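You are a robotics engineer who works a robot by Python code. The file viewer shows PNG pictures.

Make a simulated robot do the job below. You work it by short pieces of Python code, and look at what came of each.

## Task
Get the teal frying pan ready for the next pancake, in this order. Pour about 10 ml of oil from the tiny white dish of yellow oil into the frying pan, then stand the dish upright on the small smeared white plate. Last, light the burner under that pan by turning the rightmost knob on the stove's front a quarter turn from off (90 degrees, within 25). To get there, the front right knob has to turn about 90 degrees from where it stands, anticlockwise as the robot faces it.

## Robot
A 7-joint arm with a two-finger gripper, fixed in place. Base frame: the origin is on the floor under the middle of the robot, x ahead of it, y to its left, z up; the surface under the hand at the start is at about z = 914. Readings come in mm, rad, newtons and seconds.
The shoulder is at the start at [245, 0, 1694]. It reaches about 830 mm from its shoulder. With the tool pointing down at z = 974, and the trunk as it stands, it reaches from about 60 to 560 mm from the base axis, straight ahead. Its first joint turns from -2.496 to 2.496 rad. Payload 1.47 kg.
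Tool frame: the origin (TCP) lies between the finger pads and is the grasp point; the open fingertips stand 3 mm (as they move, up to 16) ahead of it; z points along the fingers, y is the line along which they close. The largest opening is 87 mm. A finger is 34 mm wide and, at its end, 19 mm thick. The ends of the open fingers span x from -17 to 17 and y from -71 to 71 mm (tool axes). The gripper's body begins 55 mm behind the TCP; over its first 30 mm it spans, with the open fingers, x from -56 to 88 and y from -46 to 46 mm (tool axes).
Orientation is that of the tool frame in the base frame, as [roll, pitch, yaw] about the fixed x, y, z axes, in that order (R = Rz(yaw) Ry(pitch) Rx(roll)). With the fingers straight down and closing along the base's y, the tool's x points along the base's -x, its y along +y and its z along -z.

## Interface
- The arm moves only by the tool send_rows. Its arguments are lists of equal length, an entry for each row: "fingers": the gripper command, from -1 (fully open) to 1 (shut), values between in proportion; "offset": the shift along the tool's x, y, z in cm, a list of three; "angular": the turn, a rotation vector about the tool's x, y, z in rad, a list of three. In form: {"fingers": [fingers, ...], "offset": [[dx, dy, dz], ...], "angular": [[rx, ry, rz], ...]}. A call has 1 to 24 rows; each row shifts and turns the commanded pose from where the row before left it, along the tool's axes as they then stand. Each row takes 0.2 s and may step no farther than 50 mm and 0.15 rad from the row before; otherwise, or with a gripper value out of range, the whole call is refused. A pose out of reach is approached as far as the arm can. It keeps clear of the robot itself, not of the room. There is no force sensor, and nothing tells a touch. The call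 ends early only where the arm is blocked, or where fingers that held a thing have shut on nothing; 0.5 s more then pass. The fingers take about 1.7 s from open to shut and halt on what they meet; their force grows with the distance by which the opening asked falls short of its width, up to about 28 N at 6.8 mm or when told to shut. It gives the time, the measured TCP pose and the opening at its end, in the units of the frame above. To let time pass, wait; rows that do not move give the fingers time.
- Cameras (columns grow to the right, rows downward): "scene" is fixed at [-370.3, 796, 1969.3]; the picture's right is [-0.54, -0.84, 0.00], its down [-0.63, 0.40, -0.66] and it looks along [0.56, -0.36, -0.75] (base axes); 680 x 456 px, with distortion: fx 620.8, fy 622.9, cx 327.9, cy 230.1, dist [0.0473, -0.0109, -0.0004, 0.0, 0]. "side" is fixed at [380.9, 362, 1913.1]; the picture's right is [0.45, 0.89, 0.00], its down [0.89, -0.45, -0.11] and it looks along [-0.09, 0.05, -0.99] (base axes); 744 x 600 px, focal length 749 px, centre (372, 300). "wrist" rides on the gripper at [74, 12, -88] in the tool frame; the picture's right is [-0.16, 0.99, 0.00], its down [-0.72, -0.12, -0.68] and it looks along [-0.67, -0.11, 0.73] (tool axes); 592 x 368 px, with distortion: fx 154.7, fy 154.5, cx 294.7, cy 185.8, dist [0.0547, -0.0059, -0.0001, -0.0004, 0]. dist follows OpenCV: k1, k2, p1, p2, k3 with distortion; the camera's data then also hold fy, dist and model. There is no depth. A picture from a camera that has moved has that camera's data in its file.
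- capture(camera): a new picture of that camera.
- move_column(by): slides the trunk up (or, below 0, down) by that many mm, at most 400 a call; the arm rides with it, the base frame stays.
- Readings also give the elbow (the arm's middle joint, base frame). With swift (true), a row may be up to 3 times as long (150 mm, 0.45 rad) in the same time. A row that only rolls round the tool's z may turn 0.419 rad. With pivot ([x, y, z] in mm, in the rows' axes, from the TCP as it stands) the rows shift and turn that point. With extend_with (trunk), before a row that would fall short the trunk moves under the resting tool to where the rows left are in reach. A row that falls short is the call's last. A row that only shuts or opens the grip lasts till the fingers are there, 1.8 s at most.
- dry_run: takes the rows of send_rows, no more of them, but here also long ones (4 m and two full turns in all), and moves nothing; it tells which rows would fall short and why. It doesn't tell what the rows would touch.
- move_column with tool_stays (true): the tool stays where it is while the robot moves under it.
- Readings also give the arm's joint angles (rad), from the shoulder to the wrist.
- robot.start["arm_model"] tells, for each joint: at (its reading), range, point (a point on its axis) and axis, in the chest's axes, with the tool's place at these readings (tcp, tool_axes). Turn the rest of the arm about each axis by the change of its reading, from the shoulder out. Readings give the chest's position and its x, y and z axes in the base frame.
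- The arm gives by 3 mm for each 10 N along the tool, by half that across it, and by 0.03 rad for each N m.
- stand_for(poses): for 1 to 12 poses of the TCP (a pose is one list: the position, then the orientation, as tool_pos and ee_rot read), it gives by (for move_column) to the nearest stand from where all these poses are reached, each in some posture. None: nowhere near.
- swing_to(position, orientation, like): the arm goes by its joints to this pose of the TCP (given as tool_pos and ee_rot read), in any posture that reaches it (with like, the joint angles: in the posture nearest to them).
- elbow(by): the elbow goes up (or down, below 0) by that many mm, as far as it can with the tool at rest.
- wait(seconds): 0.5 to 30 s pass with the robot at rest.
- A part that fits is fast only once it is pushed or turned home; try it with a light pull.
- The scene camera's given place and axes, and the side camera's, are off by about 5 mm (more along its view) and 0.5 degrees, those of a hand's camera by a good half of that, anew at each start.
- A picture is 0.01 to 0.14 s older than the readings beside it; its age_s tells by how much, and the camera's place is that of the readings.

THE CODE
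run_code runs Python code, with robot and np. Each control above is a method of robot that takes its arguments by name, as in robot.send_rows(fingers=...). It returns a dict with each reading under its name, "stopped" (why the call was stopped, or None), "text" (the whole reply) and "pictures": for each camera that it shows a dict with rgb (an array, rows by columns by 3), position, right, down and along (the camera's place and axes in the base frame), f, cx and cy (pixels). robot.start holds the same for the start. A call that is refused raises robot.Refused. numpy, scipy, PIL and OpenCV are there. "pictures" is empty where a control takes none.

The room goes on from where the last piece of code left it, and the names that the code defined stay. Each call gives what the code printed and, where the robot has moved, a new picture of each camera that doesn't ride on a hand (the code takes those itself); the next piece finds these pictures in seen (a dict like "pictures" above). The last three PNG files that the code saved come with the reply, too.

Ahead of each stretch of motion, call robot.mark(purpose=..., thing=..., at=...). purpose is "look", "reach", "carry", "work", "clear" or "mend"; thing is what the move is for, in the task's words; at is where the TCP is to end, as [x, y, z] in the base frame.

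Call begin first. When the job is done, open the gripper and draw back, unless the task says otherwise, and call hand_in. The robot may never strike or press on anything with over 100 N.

Request:
begin()

```text
The code runs in /workdir/runs/start0.
time_s: 0.0
tool_pos: [474.4, 154.7, 1260.8]
ee_rot: [-3.14, 0.0, -3.141]
width: 87.1
joint angles: [-0.576, 0.117, -0.611, 0.578, -1.56, -0.686, -0.222]
elbow: [318.9, 192.2, 1443.1]
trunk travel left (down, up): [-984.0, 256.0]
chest position: [0.5, -0.4, 1609.1]
chest axes: [[1.0, 0.0004, 0.0], [-0.0004, 1.0, 0.0], [0.0, 0.0, 1.0]]
at 0 s; pictures: scene, side
```

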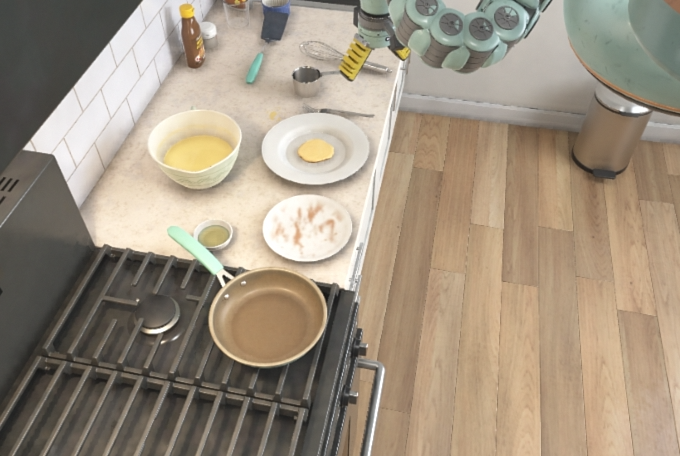

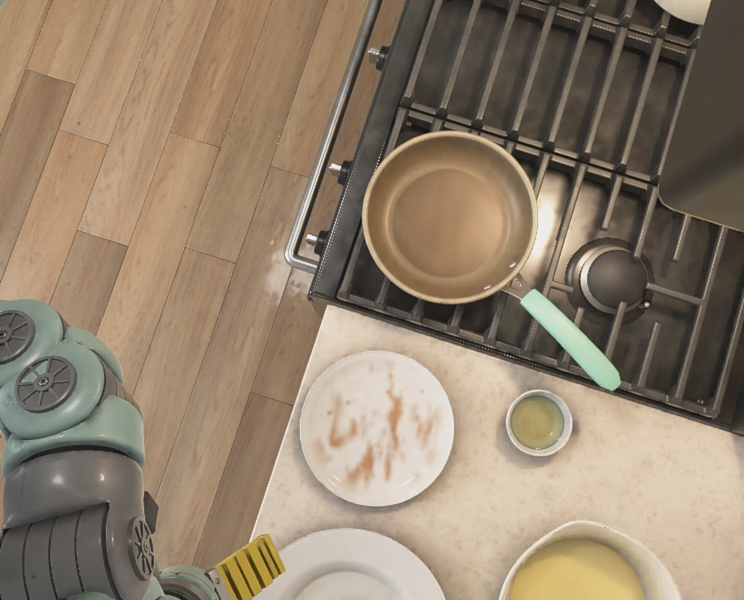

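```python
import cv2, json
from PIL import Image
s=robot.start
for k,v in s.items():
    if k!='pictures': print(k, v)
for c,p in s['pictures'].items():
    print(c,{k:(v if k!='rgb' else v.shape) for k,v in p.items()})
w=robot.capture(camera='wrist')
p=w['pictures']['wrist']
print({k:(v if k!='rgb' else v.shape) for k,v in p.items()})
Image.fromarray(p['rgb']).resize((1184,736),Image.LANCZOS).save('w0.png')
Image.fromarray(s['pictures']['scene']['rgb']).resize((1360,912),Image.LANCZOS).save('sc0.png')
Image.fromarray(s['pictures']['side']['rgb']).resize((1488,1200),Image.LANCZOS).save('si0.png')
```

```text
stopped None
text time_s: 0.0
tool_pos: [474.4, 154.7, 1260.8]
ee_rot: [-3.14, 0.0, -3.141]
width: 87.1
joint angles: [-0.576, 0.117, -0.611, 0.578, -1.56, -0.686, -0.222]
elbow: [318.9, 192.2, 1443.1]
trunk travel left (down, up): [-984.0, 256.0]
chest position: [0.5, -0.4, 1609.1]
chest axes: [[1.0, 0.0004, 0.0], [-0.0004, 1.0, 0.0], [0.0, 0.0, 1.0]]
time_s 0.0
tool_pos [474.4, 154.7, 1260.8]
ee_rot [-3.14, 0.0, -3.141]
width 87.1
joint angles [-0.576, 0.117, -0.611, 0.578, -1.56, -0.686, -0.222]
elbow [318.9, 192.2, 1443.1]
trunk travel left (down, up) [-984.0, 256.0]
chest position [0.5, -0.4, 1609.1]
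chest axes [[1.0, 0.0004, 0.0], [-0.0004, 1.0, 0.0], [0.0, 0.0, 1.0]]
arm_model {'at': [-0.57596, 0.11624, -0.61052, 0.57701, -1.56102, -0.68661, -0.22148], 'range': [[-2.46091, 2.46091], [-0.41888, 0.64577], [-0.62832, 0.62832], [-0.29671, 0.64577], [-2.86234, 2.86234], [-0.68068, 0.68068], [-3.00197, 3.00197]], 'point': [[245.0, 0.0, 85.0], [258.6, 8.9, -92.4], [268.5, 47.3, -172.7], [318.6, 189.5, -164.9], [359.1, 180.4, -142.9], [474.5, 154.4, -165.8], [474.5, 154.5, -225.8]], 'axis': [[0.0, 0.0, -1.0], [1.6339, -2.516, 0.0], [-1.5765, -1.0237, -0.6832], [1.8228, -0.4499, -3.532], [0.8615, -0.1937, 0.4693], [-0.6582, -2.9269, -0.0001], [-0.0006, 0.0002, -1.0]], 'slides': [False, False, False, False, False, False, False], 'tcp': [474.4, 154.5, -348.3], 'tool_axes': [[-1.0, -0.0003, 0.0006], [-0.0003, 1.0, 0.0002], [-0.0006, 0.0002, -1.0]]}
scene {'position': array([-370.3,  796. , 1969.3]), 'right': array([-0.5405, -0.8413,  0.    ]), 'down': array([-0.6297,  0.4045, -0.6632]), 'along': array([ 0.558 , -0.3585, -0.7485]), 'f': 620.8, 'cx': 327.9, 'cy': 230.1, 'fy': 622.9, 'dist': array([ 0.0473, -0.0109, -0.0004,  0.    ,  0.    ]), 'model': 'radial', 'age_s': 0.103, 'rgb': (456, 680, 3)}
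wrist {'position': array([ 401.4,  166.3, 1349.7]), 'right': array([1.579e-01, 9.874e-01, 4.000e-04]), 'down': array([ 0.7233, -0.1159,  0.6807]), 'along': array([ 0.6722, -0.1072, -0.7326]), 'f': 154.7, 'cx': 294.7, 'cy': 185.8, 'fy': 154.5, 'dist': array([ 0.0547, -0.0059, -0.0001, -0.0004,  0.    ]), 'model': 'radial', 'age_s': 0.046, 'rgb': (368, 592, 3)}
side {'position': array([ 380.9,  362. , 1913.1]), 'right': array([0.4545, 0.8907, 0.    ]), 'down': array([ 0.8858, -0.452 , -0.1055]), 'along': array([-0.094 ,  0.0479, -0.9944]), 'f': 748.8, 'cx': 372.0, 'cy': 300.0, 'age_s': 0.101, 'rgb': (600, 744, 3)}
{'position': array([ 401.4,  166.3, 1349.7]), 'right': array([1.579e-01, 9.874e-01, 4.000e-04]), 'down': array([ 0.7233, -0.1159,  0.6807]), 'along': array([ 0.6722, -0.1072, -0.7326]), 'f': 154.7, 'cx': 294.7, 'cy': 185.8, 'fy': 154.5, 'dist': array([ 0.0547, -0.0059, -0.0001, -0.0004,  0.    ]), 'model': 'radial', 'age_s': 0.046, 'rgb': (368, 592, 3)}
at 0 s; pictures: w0.png, sc0.png, si0.png
```

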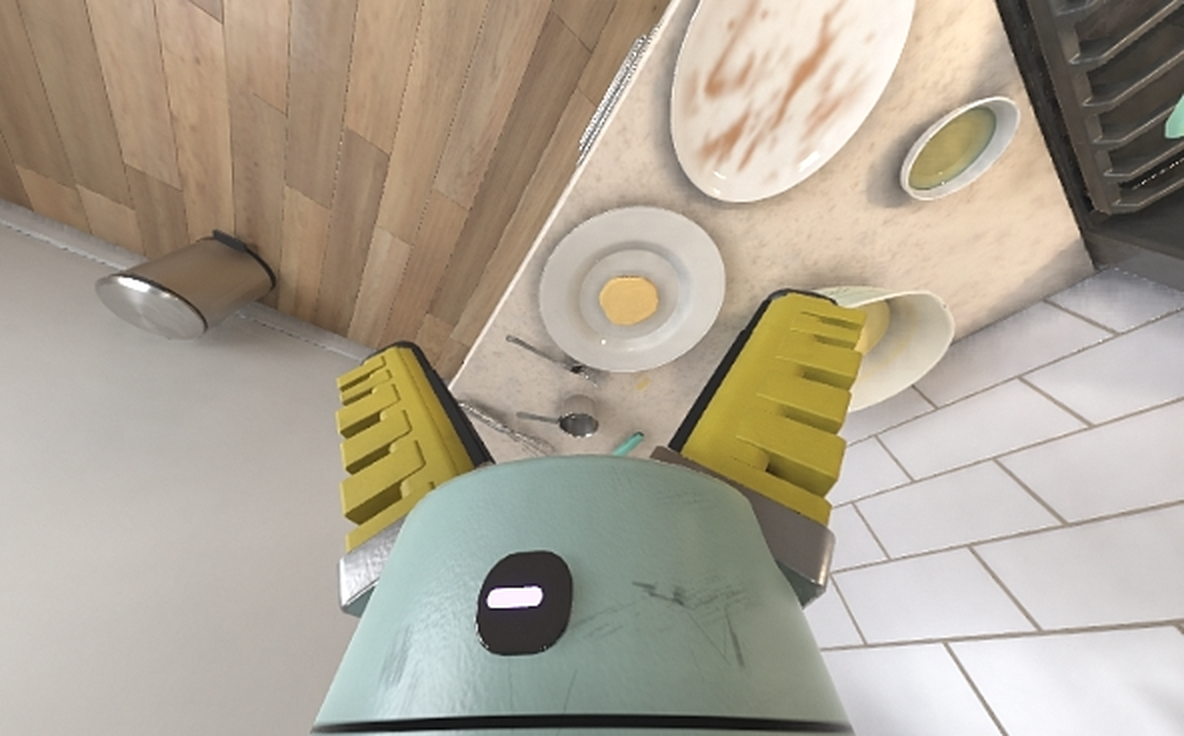

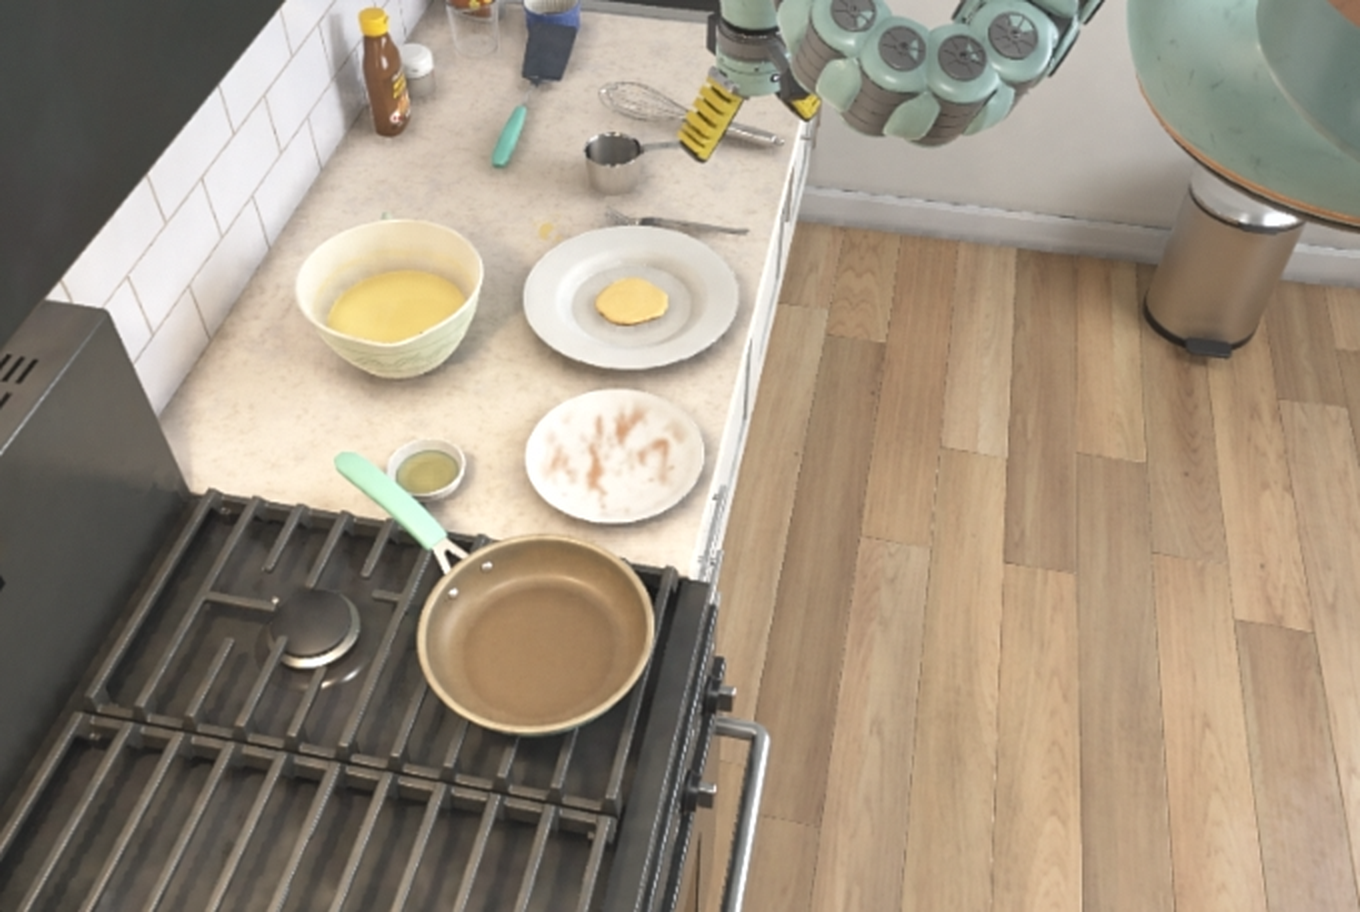

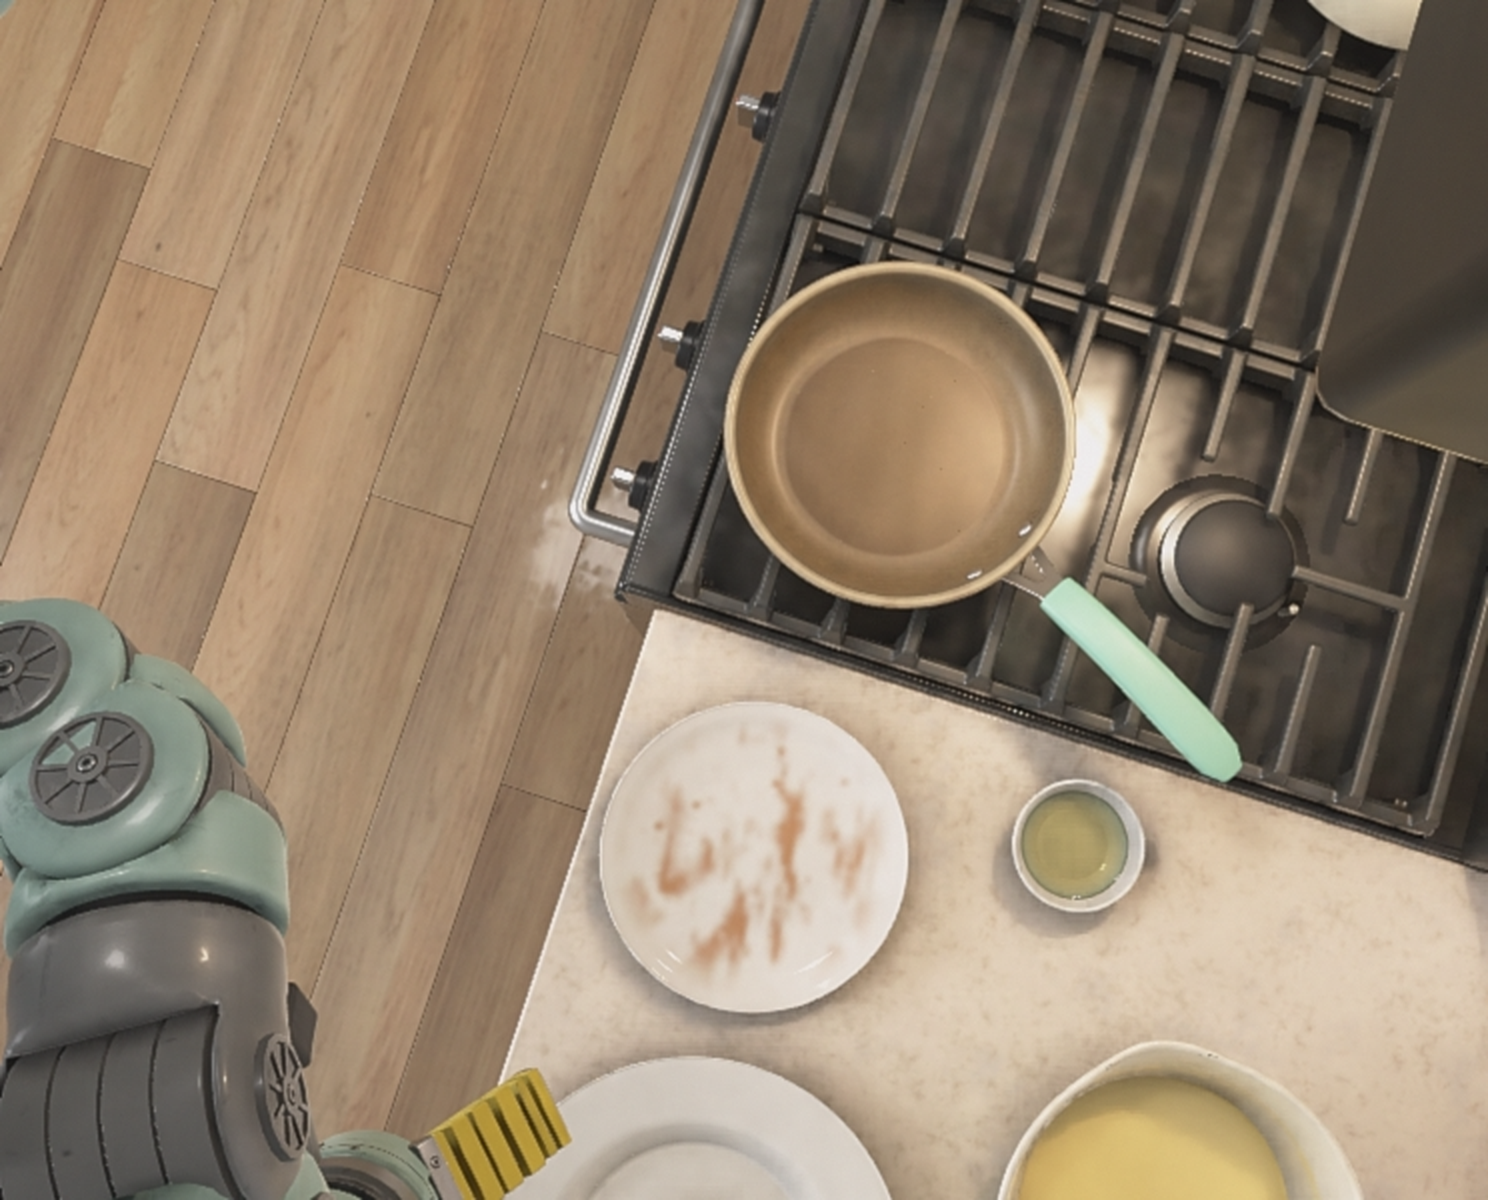

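```python
from scipy.spatial.transform import Rotation as Rot
from scipy.optimize import least_squares
P0=dict(s['pictures']); P0['wrist']=p
def K_of(c): return np.array([[c['f'],0,c['cx']],[0,c.get('fy',c['f']),c['cy']],[0,0,1.]])
def D_of(c): return np.array(c.get('dist',np.zeros(5)),float)
def Rc(c):
    M=np.array([c['right'],c['down'],c['along']],float)
    u,_,vt=np.linalg.svd(M); return u@vt
def proj(c,X):
    X=np.atleast_2d(np.array(X,float))
    Y=(X-c['position'])@Rc(c).T
    x=Y[:,0]/Y[:,2]; y=Y[:,1]/Y[:,2]
    k1,k2,p1,p2,k3=D_of(c); r2=x*x+y*y
    d=1+k1*r2+k2*r2**2+k3*r2**3
    xd=x*d+2*p1*x*y+p2*(r2+2*x*x); yd=y*d+p1*(r2+2*y*y)+2*p2*x*y
    return np.stack([xd*c['f']+c['cx'],yd*c.get('fy',c['f'])+c['cy']],1)
def ray(c,uv):
    uv=np.array(uv,float).reshape(-1,1,2)
    n=cv2.undistortPointsIter(uv,K_of(c),D_of(c),None,None,(3,100,1e-9)).reshape(-1,2)
    d=np.c_[n,np.ones(len(n))]@Rc(c)
    return d/np.linalg.norm(d,axis=1,keepdims=True)
def onz(c,uv,z):
    d=ray(c,uv); t=(z-c['position'][2])/d[:,2]
    return np.squeeze(c['position']+d*t[:,None])
def tri(obs):
    A=np.zeros((3,3));b=np.zeros(3)
    for c,uv in obs:
        d=ray(c,uv)[0]; M=np.eye(3)-np.outer(d,d); A+=M; b+=M@c['position']
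    X=np.linalg.solve(A,b)
    return X,[np.round(proj(c,X)[0]-uv,1) for c,uv in obs]
def crop(c,box,sc,name=None,pts=None,grid=10,gamma=1.0):
    x0,y0,x1,y1=box
    rgb=c['rgb'][y0:y1,x0:x1]
    if gamma!=1: rgb=(255*(rgb/255.)**gamma).astype(np.uint8)
    im=cv2.resize(np.ascontiguousarray(rgb),None,fx=sc,fy=sc,interpolation=cv2.INTER_CUBIC)
    if grid:
        for x in range((x0//grid+1)*grid,x1,grid):
            X=int((x-x0+.5)*sc); cv2.line(im,(X,0),(X,8),(255,0,0),1); cv2.putText(im,str(x),(X-12,20),0,0.35,(255,0,0),1)
        for y in range((y0//grid+1)*grid,y1,grid):
            Y=int((y-y0+.5)*sc); cv2.line(im,(0,Y),(8,Y),(255,0,0),1); cv2.putText(im,str(y),(10,Y+4),0,0.35,(255,0,0),1)
    if pts is not None:
        for u,v in pts:
            if np.isfinite(u) and abs(u)<5000 and abs(v)<5000: cv2.circle(im,(int((u-x0+.5)*sc),int((v-y0+.5)*sc)),1,(255,0,0),-1)
    if name: Image.fromarray(im).save(name)
    return im
crop(P0['scene'],(180,205,250,265),14,'a.png')
crop(P0['side'],(495,380,585,470),11,'b.png')
crop(P0['wrist'],(430,35,520,115),11,'c.png')
```

```text
at 0 s; pictures: a.png, b.png, c.png
```

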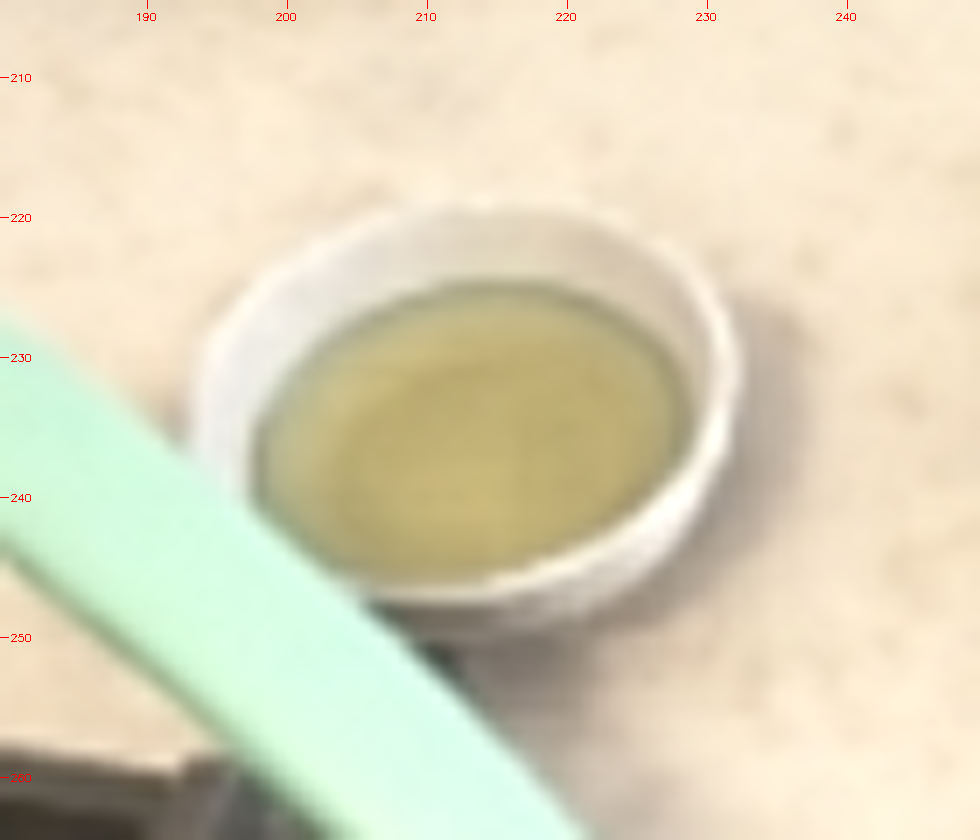

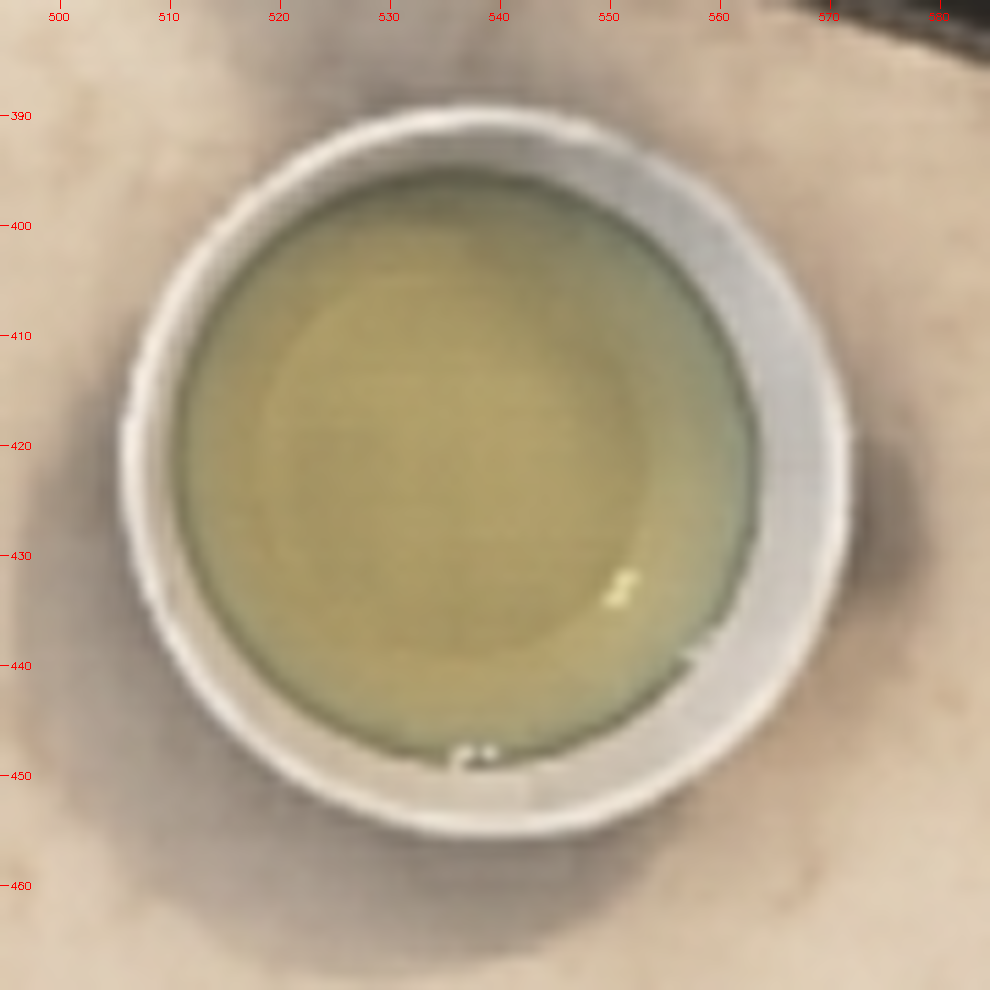

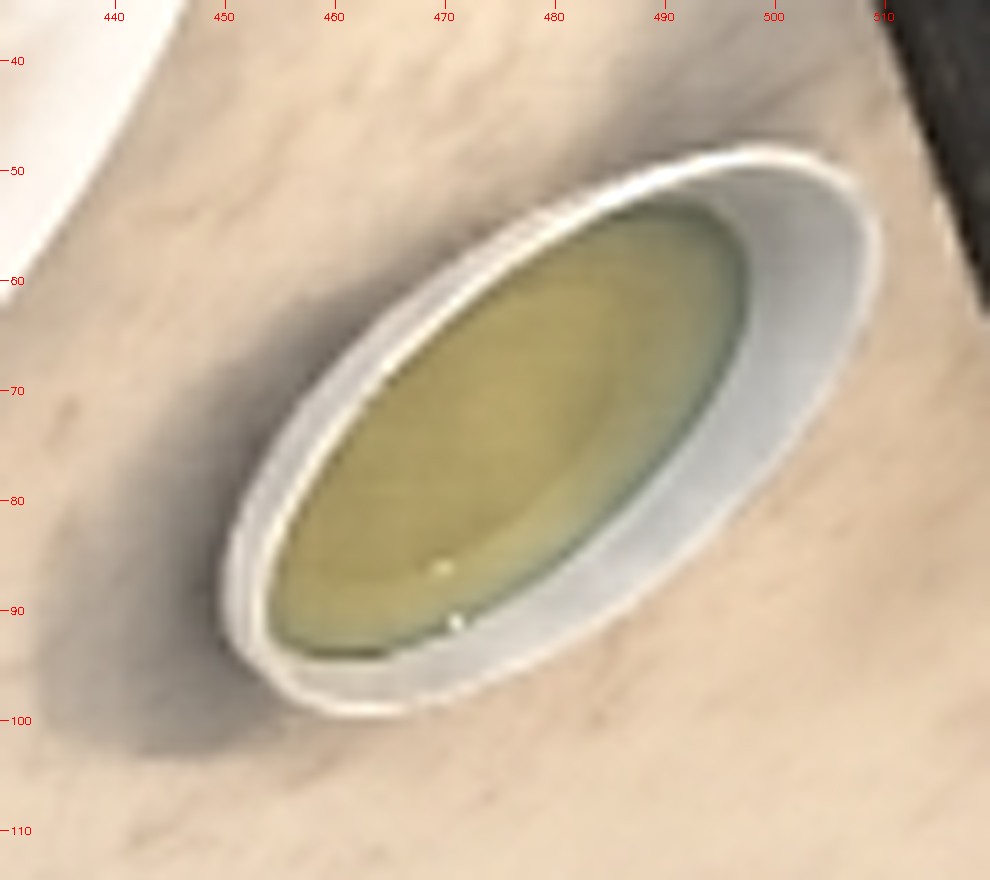

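```python
def uc(pts,o,sc): return (np.array(pts,float))/sc-0.5+np.array(o)
def fitcirc(obs,x0):
    def res(x):
        r=[]
        for c,uv in obs:
            X=np.atleast_2d(onz(c,uv,x[2])); r+=list(np.linalg.norm(X[:,:2]-x[:2],axis=1)-x[3])
        return np.array(r)
    o=least_squares(res,x0); return np.round(o.x,1),np.round(np.std(o.fun),2)
def circz(c,uv,z):
    X=onz(c,uv,z)
    o=least_squares(lambda x:np.linalg.norm(X[:,:2]-x[:2],axis=1)-x[2],list(X[:,:2].mean(0))+[30]); return np.round(o.x,1),np.round(np.std(o.fun),2)
rim={'scene':uc([(742,370),(728,300),(680,242),(600,207),(500,195),(400,207),(300,250),(230,305),(195,370),(190,420),(730,430),(690,495),(600,562),(500,597),(400,605)],(180,205),14),
'side':uc([(485,102),(852,470),(490,840),(118,460),(225,210),(735,205),(750,735),(228,735)],(495,380),11),
'wrist':uc([(760,143),(850,175),(882,245),(850,360),(750,500),(620,620),(480,695),(370,718),(270,690),(220,600),(260,470),(370,335),(500,230),(640,168)],(430,35),11)}
oil={'scene':uc([(500,279),(600,297),(670,350),(695,410),(400,295),(310,350),(260,420),(250,470)],(180,205),14),
'side':uc([(460,165),(762,470),(465,769),(167,460),(250,252),(665,245),(672,690),(255,680)],(495,380),11),
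'wrist':uc([(670,198),(730,220),(751,275),(725,380),(640,495),(540,582),(420,645),(340,661),(280,645)],(430,35),11)}
bot={'side':uc([(450,268),(648,465),(455,655),(260,460)],(495,380),11),
'wrist':uc([(570,278),(625,330),(590,430),(480,535),(350,582)],(430,35),11),
'scene':uc([(500,350),(400,385),(340,470),(600,365)],(180,205),14)}
for nm,d in (('rim',rim),('oil',oil),('bot',bot)):
    print(nm,'all',fitcirc([(P0[k],d[k]) for k in d],[530,520,950,40]))
    for a,b in (('scene','side'),('scene','wrist'),('side','wrist')):
        print('  ',a,b,fitcirc([(P0[k],d[k]) for k in (a,b)],[530,520,950,40]))
for z in (940,945,950,955,960):
    print(z,[circz(P0[k],rim[k],z) for k in rim])
crop(P0['scene'],(155,185,395,415),5,'a.png',grid=20)
crop(P0['side'],(275,115,635,515),3,'b.png',grid=20)
crop(P0['wrist'],(260,0,592,210),4,'c.png',grid=20)
```

```text
rim all (array([524.2, 524.7, 947.6,  43.4]), np.float64(2.66))
   scene side (array([524.2, 523.6, 945.1,  43. ]), np.float64(1.99))
   scene wrist (array([523.4, 524.1, 948.2,  43.6]), np.float64(2.78))
   side wrist (array([526.4, 526. , 947.9,  43.7]), np.float64(1.67))
oil all (array([524.4, 525. , 937.4,  34.7]), np.float64(2.35))
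   scene side (array([524.7, 524.3, 933.7,  34.8]), np.float64(2.06))
   scene wrist (array([523.5, 524.2, 938.2,  34.6]), np.float64(2.63))
   side wrist (array([526. , 526.1, 938.2,  34.9]), np.float64(0.3))
bot all (array([523.9, 523.9, 933.1,  22.4]), np.float64(2.34))
   scene side (array([521.6, 523. , 966.2,  22. ]), np.float64(6.41))
   scene wrist (array([522.7, 522.4, 934. ,  22.5]), np.float64(2.29))
   side wrist (array([525.8, 526.5, 930.6,  22.9]), np.float64(0.26))
940 [(array([528. , 520.4,  43.1]), np.float64(0.49)), (array([526.9, 527.7,  42.8]), np.float64(0.24)), (array([529.2, 532.8,  45.3]), np.float64(1.69))]
945 [(array([523.6, 521.7,  42.9]), np.float64(0.49)), (array([526.2, 526.9,  42.6]), np.float64(0.24)), (array([527.7, 528.3,  44.7]), np.float64(1.67))]
950 [(array([519.2, 523.1,  42.7]), np.float64(0.49)), (array([525.4, 526. ,  42.3]), np.float64(0.24)), (array([526.1, 523.8,  44.2]), np.float64(1.65))]
955 [(array([514.9, 524.4,  42.5]), np.float64(0.48)), (array([524.7, 525.2,  42.1]), np.float64(0.24)), (array([524.6, 519.4,  43.6]), np.float64(1.63))]
960 [(array([510.5, 525.8,  42.3]), np.float64(0.48)), (array([523.9, 524.3,  41.9]), np.float64(0.23)), (array([523. , 514.9,  43.1]), np.float64(1.61))]
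at 0 s; pictures: a.png, b.png, c.png
```

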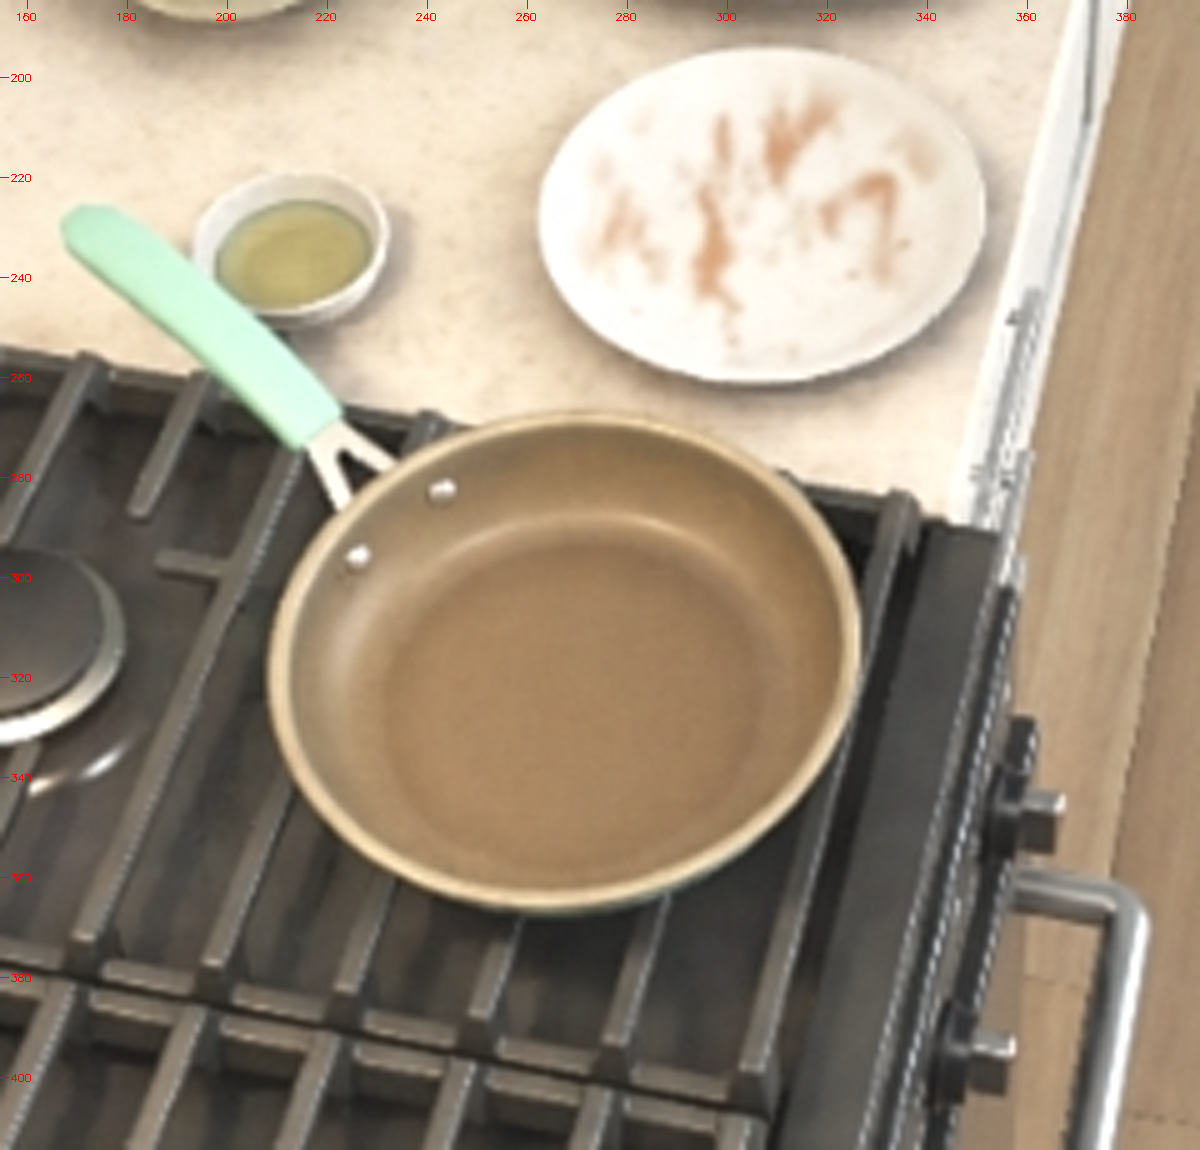

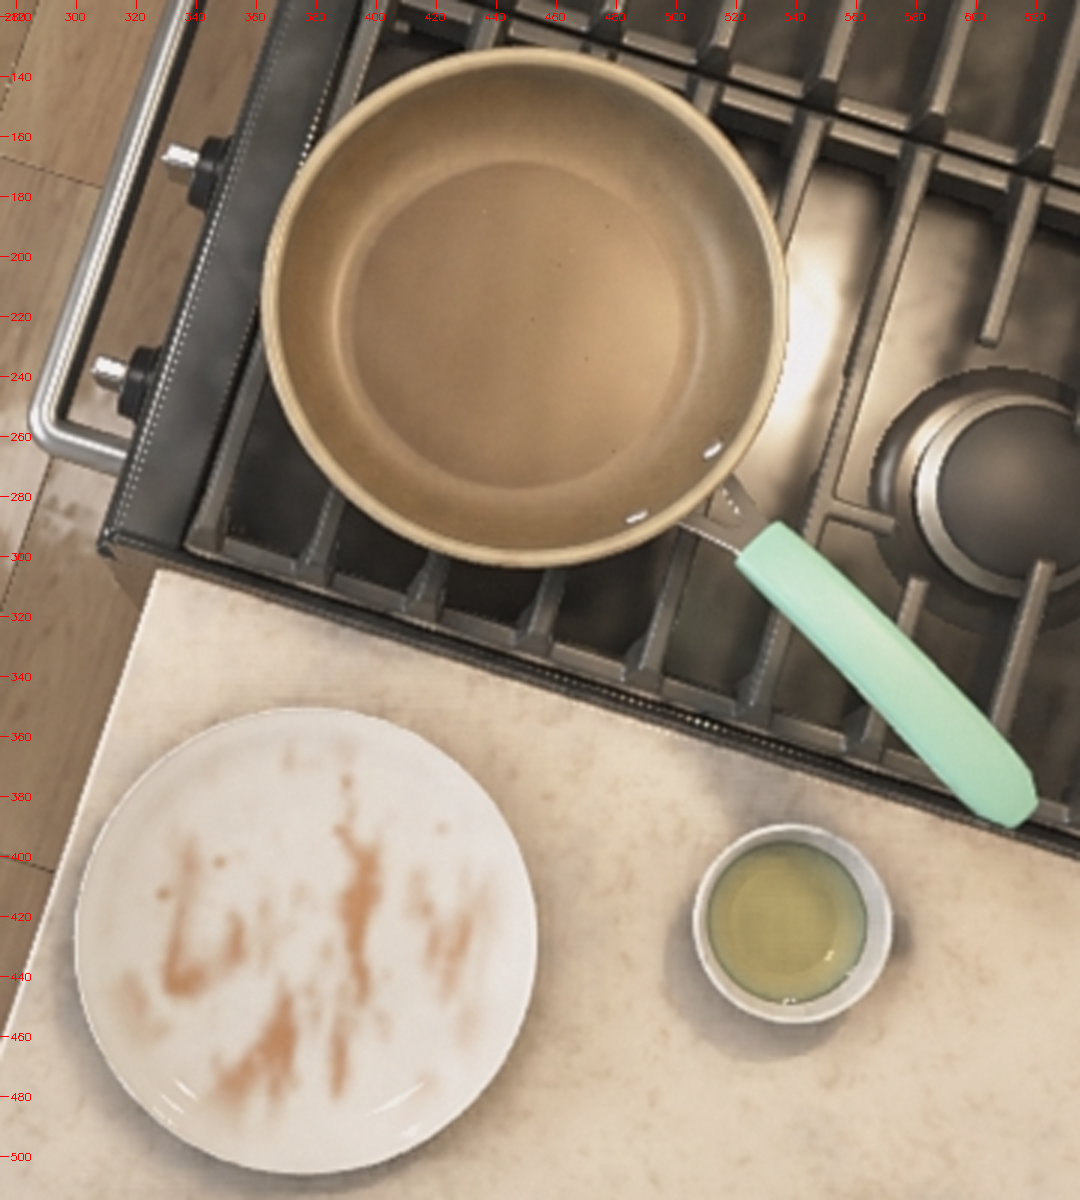

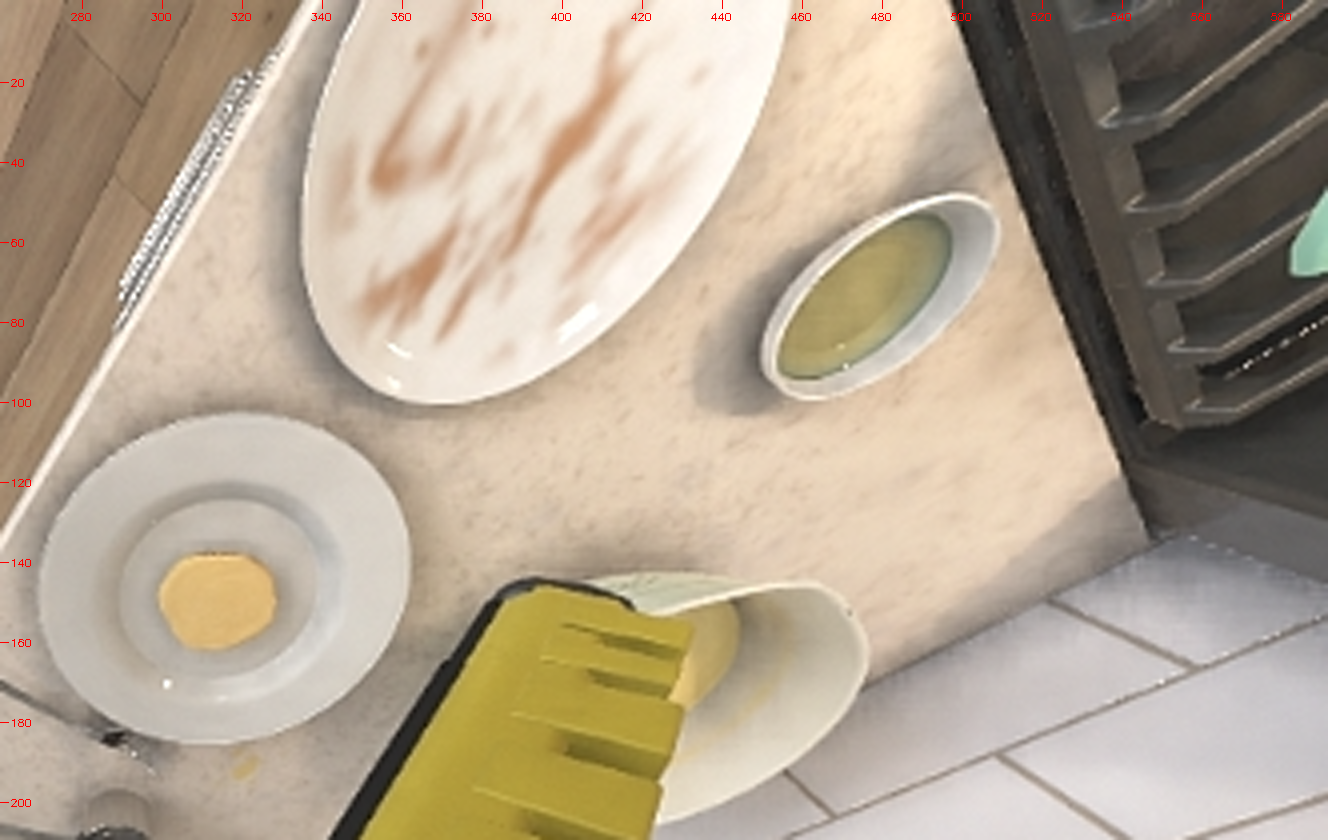

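```python
pan={'scene':uc([(590,409),(860,640),(545,912),(267,665),(360,485),(780,475),(790,805),(335,835)],(155,185),5),
'side':uc([(525,45),(789,305),(527,567),(263,305),(340,120),(712,122),(715,488),(340,490)],(275,115),3)}
pb={'scene':uc([(590,540),(770,700),(385,720),(560,878)],(155,185),5),
'side':uc([(518,160),(683,325),(518,488),(353,325)],(275,115),3)}
pl={'scene':uc([(765,45),(987,210),(755,381),(538,225),(620,90),(910,335),(600,335)],(155,185),5),
'side':uc([(305,706),(538,935),(305,1174),(74,935),(142,772),(470,775),(470,1105),(140,1103)],(275,115),3),
'wrist':uc([(302,215),(335,355),(435,405),(600,335),(720,190),(785,10),(355,10)],(260,0),4)}
for nm,d in (('pan',pan),('pb',pb),('plate',pl)):
    print(nm,'all',fitcirc([(P0[k],d[k]) for k in d],[330,420,950,100]))
for z in (925,930,935): print(z,[circz(P0[k],pl[k],z) for k in pl])
for z in (980,990,1000): print(z,[circz(P0[k],pan[k],z) for k in pan])
S,T,W=P0['scene'],P0['side'],P0['wrist']
def f3(a=None,b=None,c=None):
    o=[]
    if a: o.append((S,uc(a,(155,185),5)))
    if b: o.append((T,uc(b,(275,115),3)))
    if c: o.append((W,uc(c,(260,0),4)))
    X,r=tri(o); return np.round(X,1),r
print('handle tip',f3((72,215),(1025,818)))
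print('handle base',f3((320,430),(757,540)))
print('rivet1',f3((441,489),(636,517)));print('rivet2',f3((357,556),(712,450)))
print('smear',f3((880,185),(178,985),(385,180)))
print('smear2',f3((722,140),(339,1070),(455,310)))
print('dot',f3((905,243),(163,893),(422,50)))
print('dot2',f3((850,272),(220,862),(488,30)))
print('knob1 top',f3((1047,803),(108,370)));print('knob2 top',f3((997,1047),(180,157)))
print('oven handle corner',f3((1130,910),(45,425)))
print('grate tip',f3((160,560),(893,524)))
crop(S,(335,300,405,420),9,'a.png',gamma=0.7)
crop(T,(275,140,385,310),7,'b.png',gamma=0.7)
crop(W,(150,130,450,320),5,'c.png')
```

```text
pan all (array([243. , 538.9, 997. , 110.4]), np.float64(1.57))
pb all (array([242.4, 538.1, 957.4,  73.2]), np.float64(3.0))
plate all (array([436.1, 338.5, 939.7,  99.3]), np.float64(2.12))
925 [(array([445. , 328.5, 101.2]), np.float64(0.9)), (array([438.2, 339.1, 100.7]), np.float64(0.26)), (array([439.6, 346. , 102.5]), np.float64(0.42))]
930 [(array([441.1, 330.7, 100.7]), np.float64(0.9)), (array([437.9, 339.2, 100.2]), np.float64(0.26)), (array([439.1, 343.8, 101.3]), np.float64(0.42))]
935 [(array([437.2, 332.9, 100.2]), np.float64(0.9)), (array([437.6, 339.3,  99.6]), np.float64(0.26)), (array([438.7, 341.7, 100.1]), np.float64(0.41))]
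980 [(array([252.7, 532.9, 112.9]), np.float64(0.63)), (array([241.4, 543.9, 111.8]), np.float64(0.48))]
990 [(array([246.4, 535.5, 111.7]), np.float64(0.62)), (array([242.9, 542. , 110.6]), np.float64(0.48))]
1000 [(array([240.1, 538.2, 110.6]), np.float64(0.62)), (array([244.4, 540. , 109.4]), np.float64(0.47))]
handle tip (array([ 519. ,  613. , 1021.9]), [array([-1.1, -0.2]), array([-1.9, -0.1])])
handle base (array([ 373.9,  574.2, 1009.3]), [array([-1.1, -0.1]), array([-1.8, -0.1])])
rivet1 (array([342.4, 540.5, 981.9]), [array([-1. , -0.1]), array([-1.5, -0.1])])
rivet2 (array([331.9, 582.5, 981. ]), [array([-0.9, -0.1]), array([-1.4, -0.1])])
smear (array([430.3, 280.2, 926.3]), [array([-2.1, -0.7]), array([-0.6, -0.6]), array([-1.6, -1.4])])
smear2 (array([492.4, 325.6, 926.3]), [array([-1.6, -0.6]), array([-1.4, -1.7]), array([-1.1,  0.1])])
dot (array([391.9, 291.3, 928.8]), [array([-1.9, -0.3]), array([-1.4, -0.3]), array([-1.1, -1.2])])
dot2 (array([391.6, 319.5, 926.9]), [array([-1.5, -0.3]), array([-1.1, -0.2]), array([-0.8, -1. ])])
knob1 top (array([158.4, 372.2, 851.5]), [array([-1.7,  0.2]), array([-2.5, -0.2])])
knob2 top (array([ 80.5, 450.2, 850.6]), [array([-1.7,  0.1]), array([-2.3, -0.2])])
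oven handle corner (array([146.6, 330.5, 741.2]), [array([-1.8,  0.2]), array([-2.5, -0.2])])
grate tip (array([394. , 643.2, 951.6]), [array([-1.2, -0.1]), array([-1.8, -0.1])])
at 0 s; pictures: a.png, b.png, c.png
```

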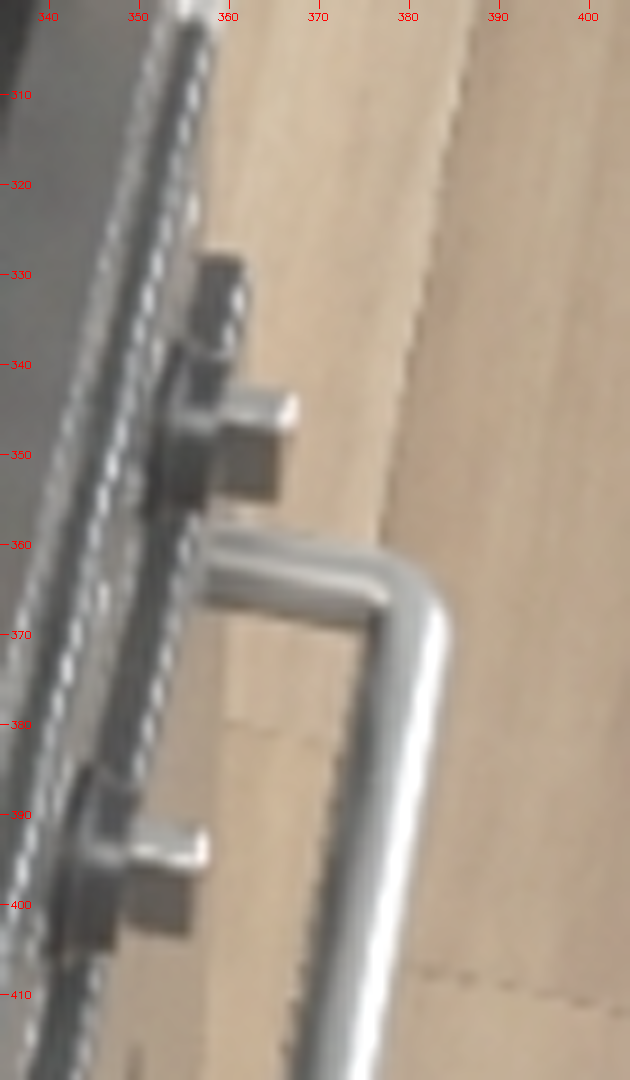

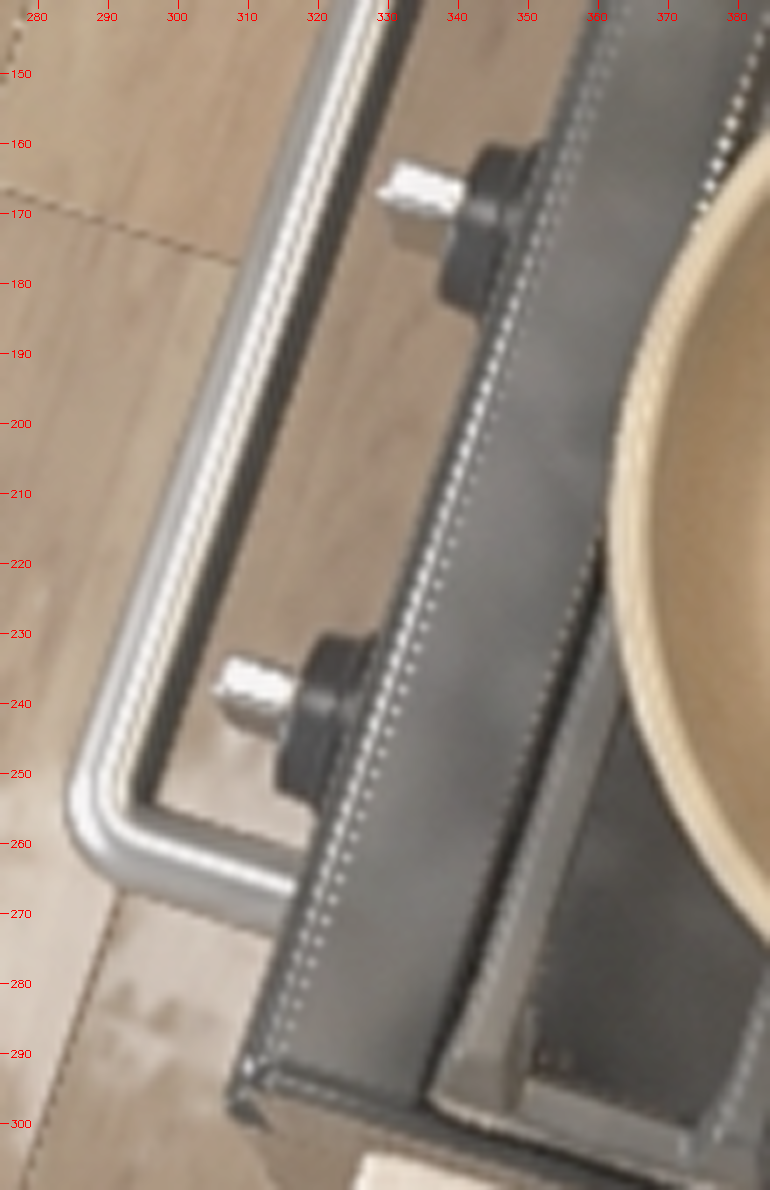

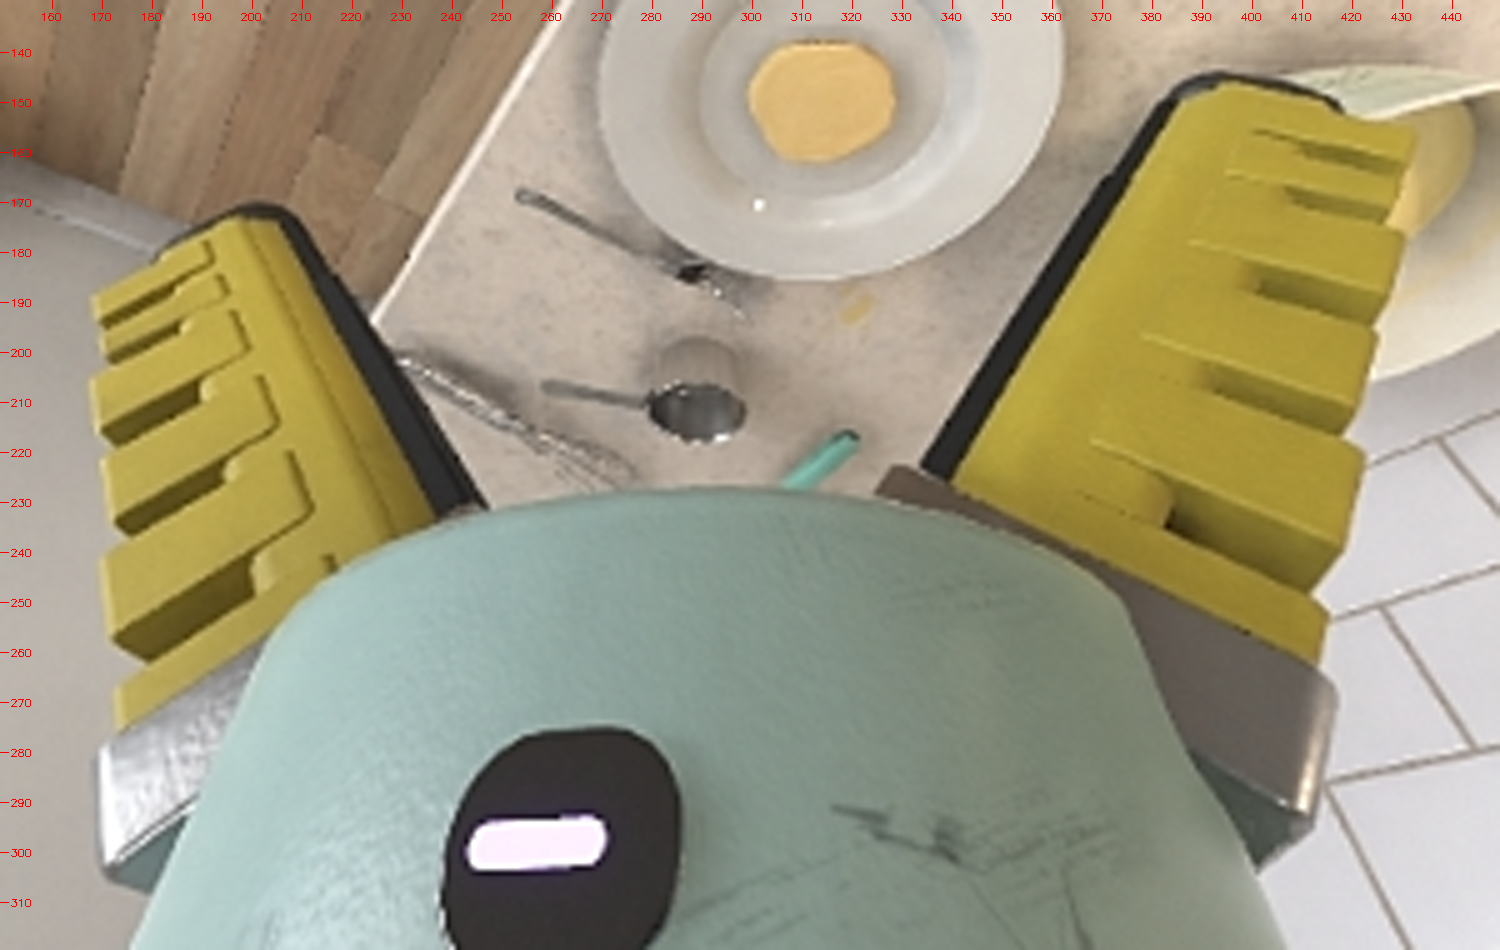

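```python
def Rof(r): return Rot.from_euler('xyz',r['ee_rot']).as_matrix()
R0=Rof(s); p0=np.array(s['tool_pos'])
Wt=dict(W); Wt['position']=R0.T@(W['position']-p0)
for k in ('right','down','along'): Wt[k]=R0.T@W[k]
print({k:np.round(Wt[k],3) for k in ('position','right','down','along')})
def onx(c,uv,x):
    d=ray(c,uv); t=(x-c['position'][0])/d[:,0]; return c['position']+d*t[:,None]
ptsR=uc([(920,462),(1040,280),(1160,100),(1185,78),(1220,72),(1330,95),(1415,130),(1405,235),(1365,455),(1328,620),(1338,690),(955,478),(1175,105)],(150,130),5)
ptsL=uc([(487,505),(400,370),(300,220),(280,205),(250,203),(165,243),(92,297),(90,380),(100,560),(115,690),(97,750),(440,515),(275,225)],(150,130),5)
for x in (17,14,10):
    print(x); print(np.round(np.c_[onx(Wt,ptsR,x)[:,1:],onx(Wt,ptsL,x)[:,1:]],1))
crop(S,(325,0,425,95),10,'a.png')
crop(T,(130,480,310,600),6,'b.png')
import inspect
print([m for m in dir(robot) if not m.startswith('_')])
```

```text
{'position': array([ 72.993,  11.502, -88.918]), 'right': array([-0.158,  0.987, -0.002]), 'down': array([-0.723, -0.117, -0.681]), 'along': array([-0.672, -0.106,  0.733])}
17
[[ 18.7 -52.4 -18.3 -52.6]
 [ 33.7 -33.  -31.8 -35.5]
 [ 55.4  -5.  -55.3  -5.7]
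 [ 59.8  -1.  -60.   -1.4]
 [ 63.8  -0.8 -65.1   0.1]
 [ 71.6  -8.9 -73.6  -7.1]
 [ 75.1 -17.3 -77.6 -16.9]
 [ 65.5 -32.5 -68.4 -31.6]
 [ 50.  -54.8 -52.7 -54.1]
 [ 41.4 -66.3 -44.2 -65.2]
 [ 39.7 -70.3 -42.9 -69.3]
 [ 21.1 -54.1 -22.4 -53.2]
 [ 56.5  -6.5 -58.7  -6.1]]
14
[[ 19.  -50.4 -19.9 -50.7]
 [ 34.9 -30.  -34.1 -32.6]
 [ 57.8  -0.5 -58.9  -1.3]
 [ 62.4   3.7 -63.9   3.3]
 [ 66.6   3.9 -69.2   4.8]
 [ 74.8  -4.6 -78.2  -2.7]
 [ 78.5 -13.4 -82.4 -13. ]
 [ 68.4 -29.5 -72.6 -28.5]
 [ 52.1 -52.9 -56.1 -52.2]
 [ 43.  -65.1 -47.2 -64. ]
 [ 41.2 -69.3 -45.8 -68.2]
 [ 21.6 -52.2 -24.2 -51.2]
 [ 58.9  -2.  -62.4  -1.7]]
10
[[ 19.6 -47.8 -22.  -48.1]
 [ 36.5 -26.  -37.2 -28.8]
 [ 60.9   5.5 -63.7   4.7]
 [ 65.8  10.  -69.    9.5]
 [ 70.3  10.2 -74.7  11.2]
 [ 79.1   1.1 -84.2   3.1]
 [ 83.1  -8.3 -88.8  -7.9]
 [ 72.3 -25.4 -78.3 -24.4]
 [ 54.8 -50.5 -60.7 -49.7]
 [ 45.1 -63.4 -51.2 -62.3]
 [ 43.3 -68.  -49.7 -66.8]
 [ 22.3 -49.8 -26.6 -48.7]
 [ 62.1   3.9 -67.4   4.2]]
['Refused', 'start']
at 0 s; pictures: a.png, b.png
```

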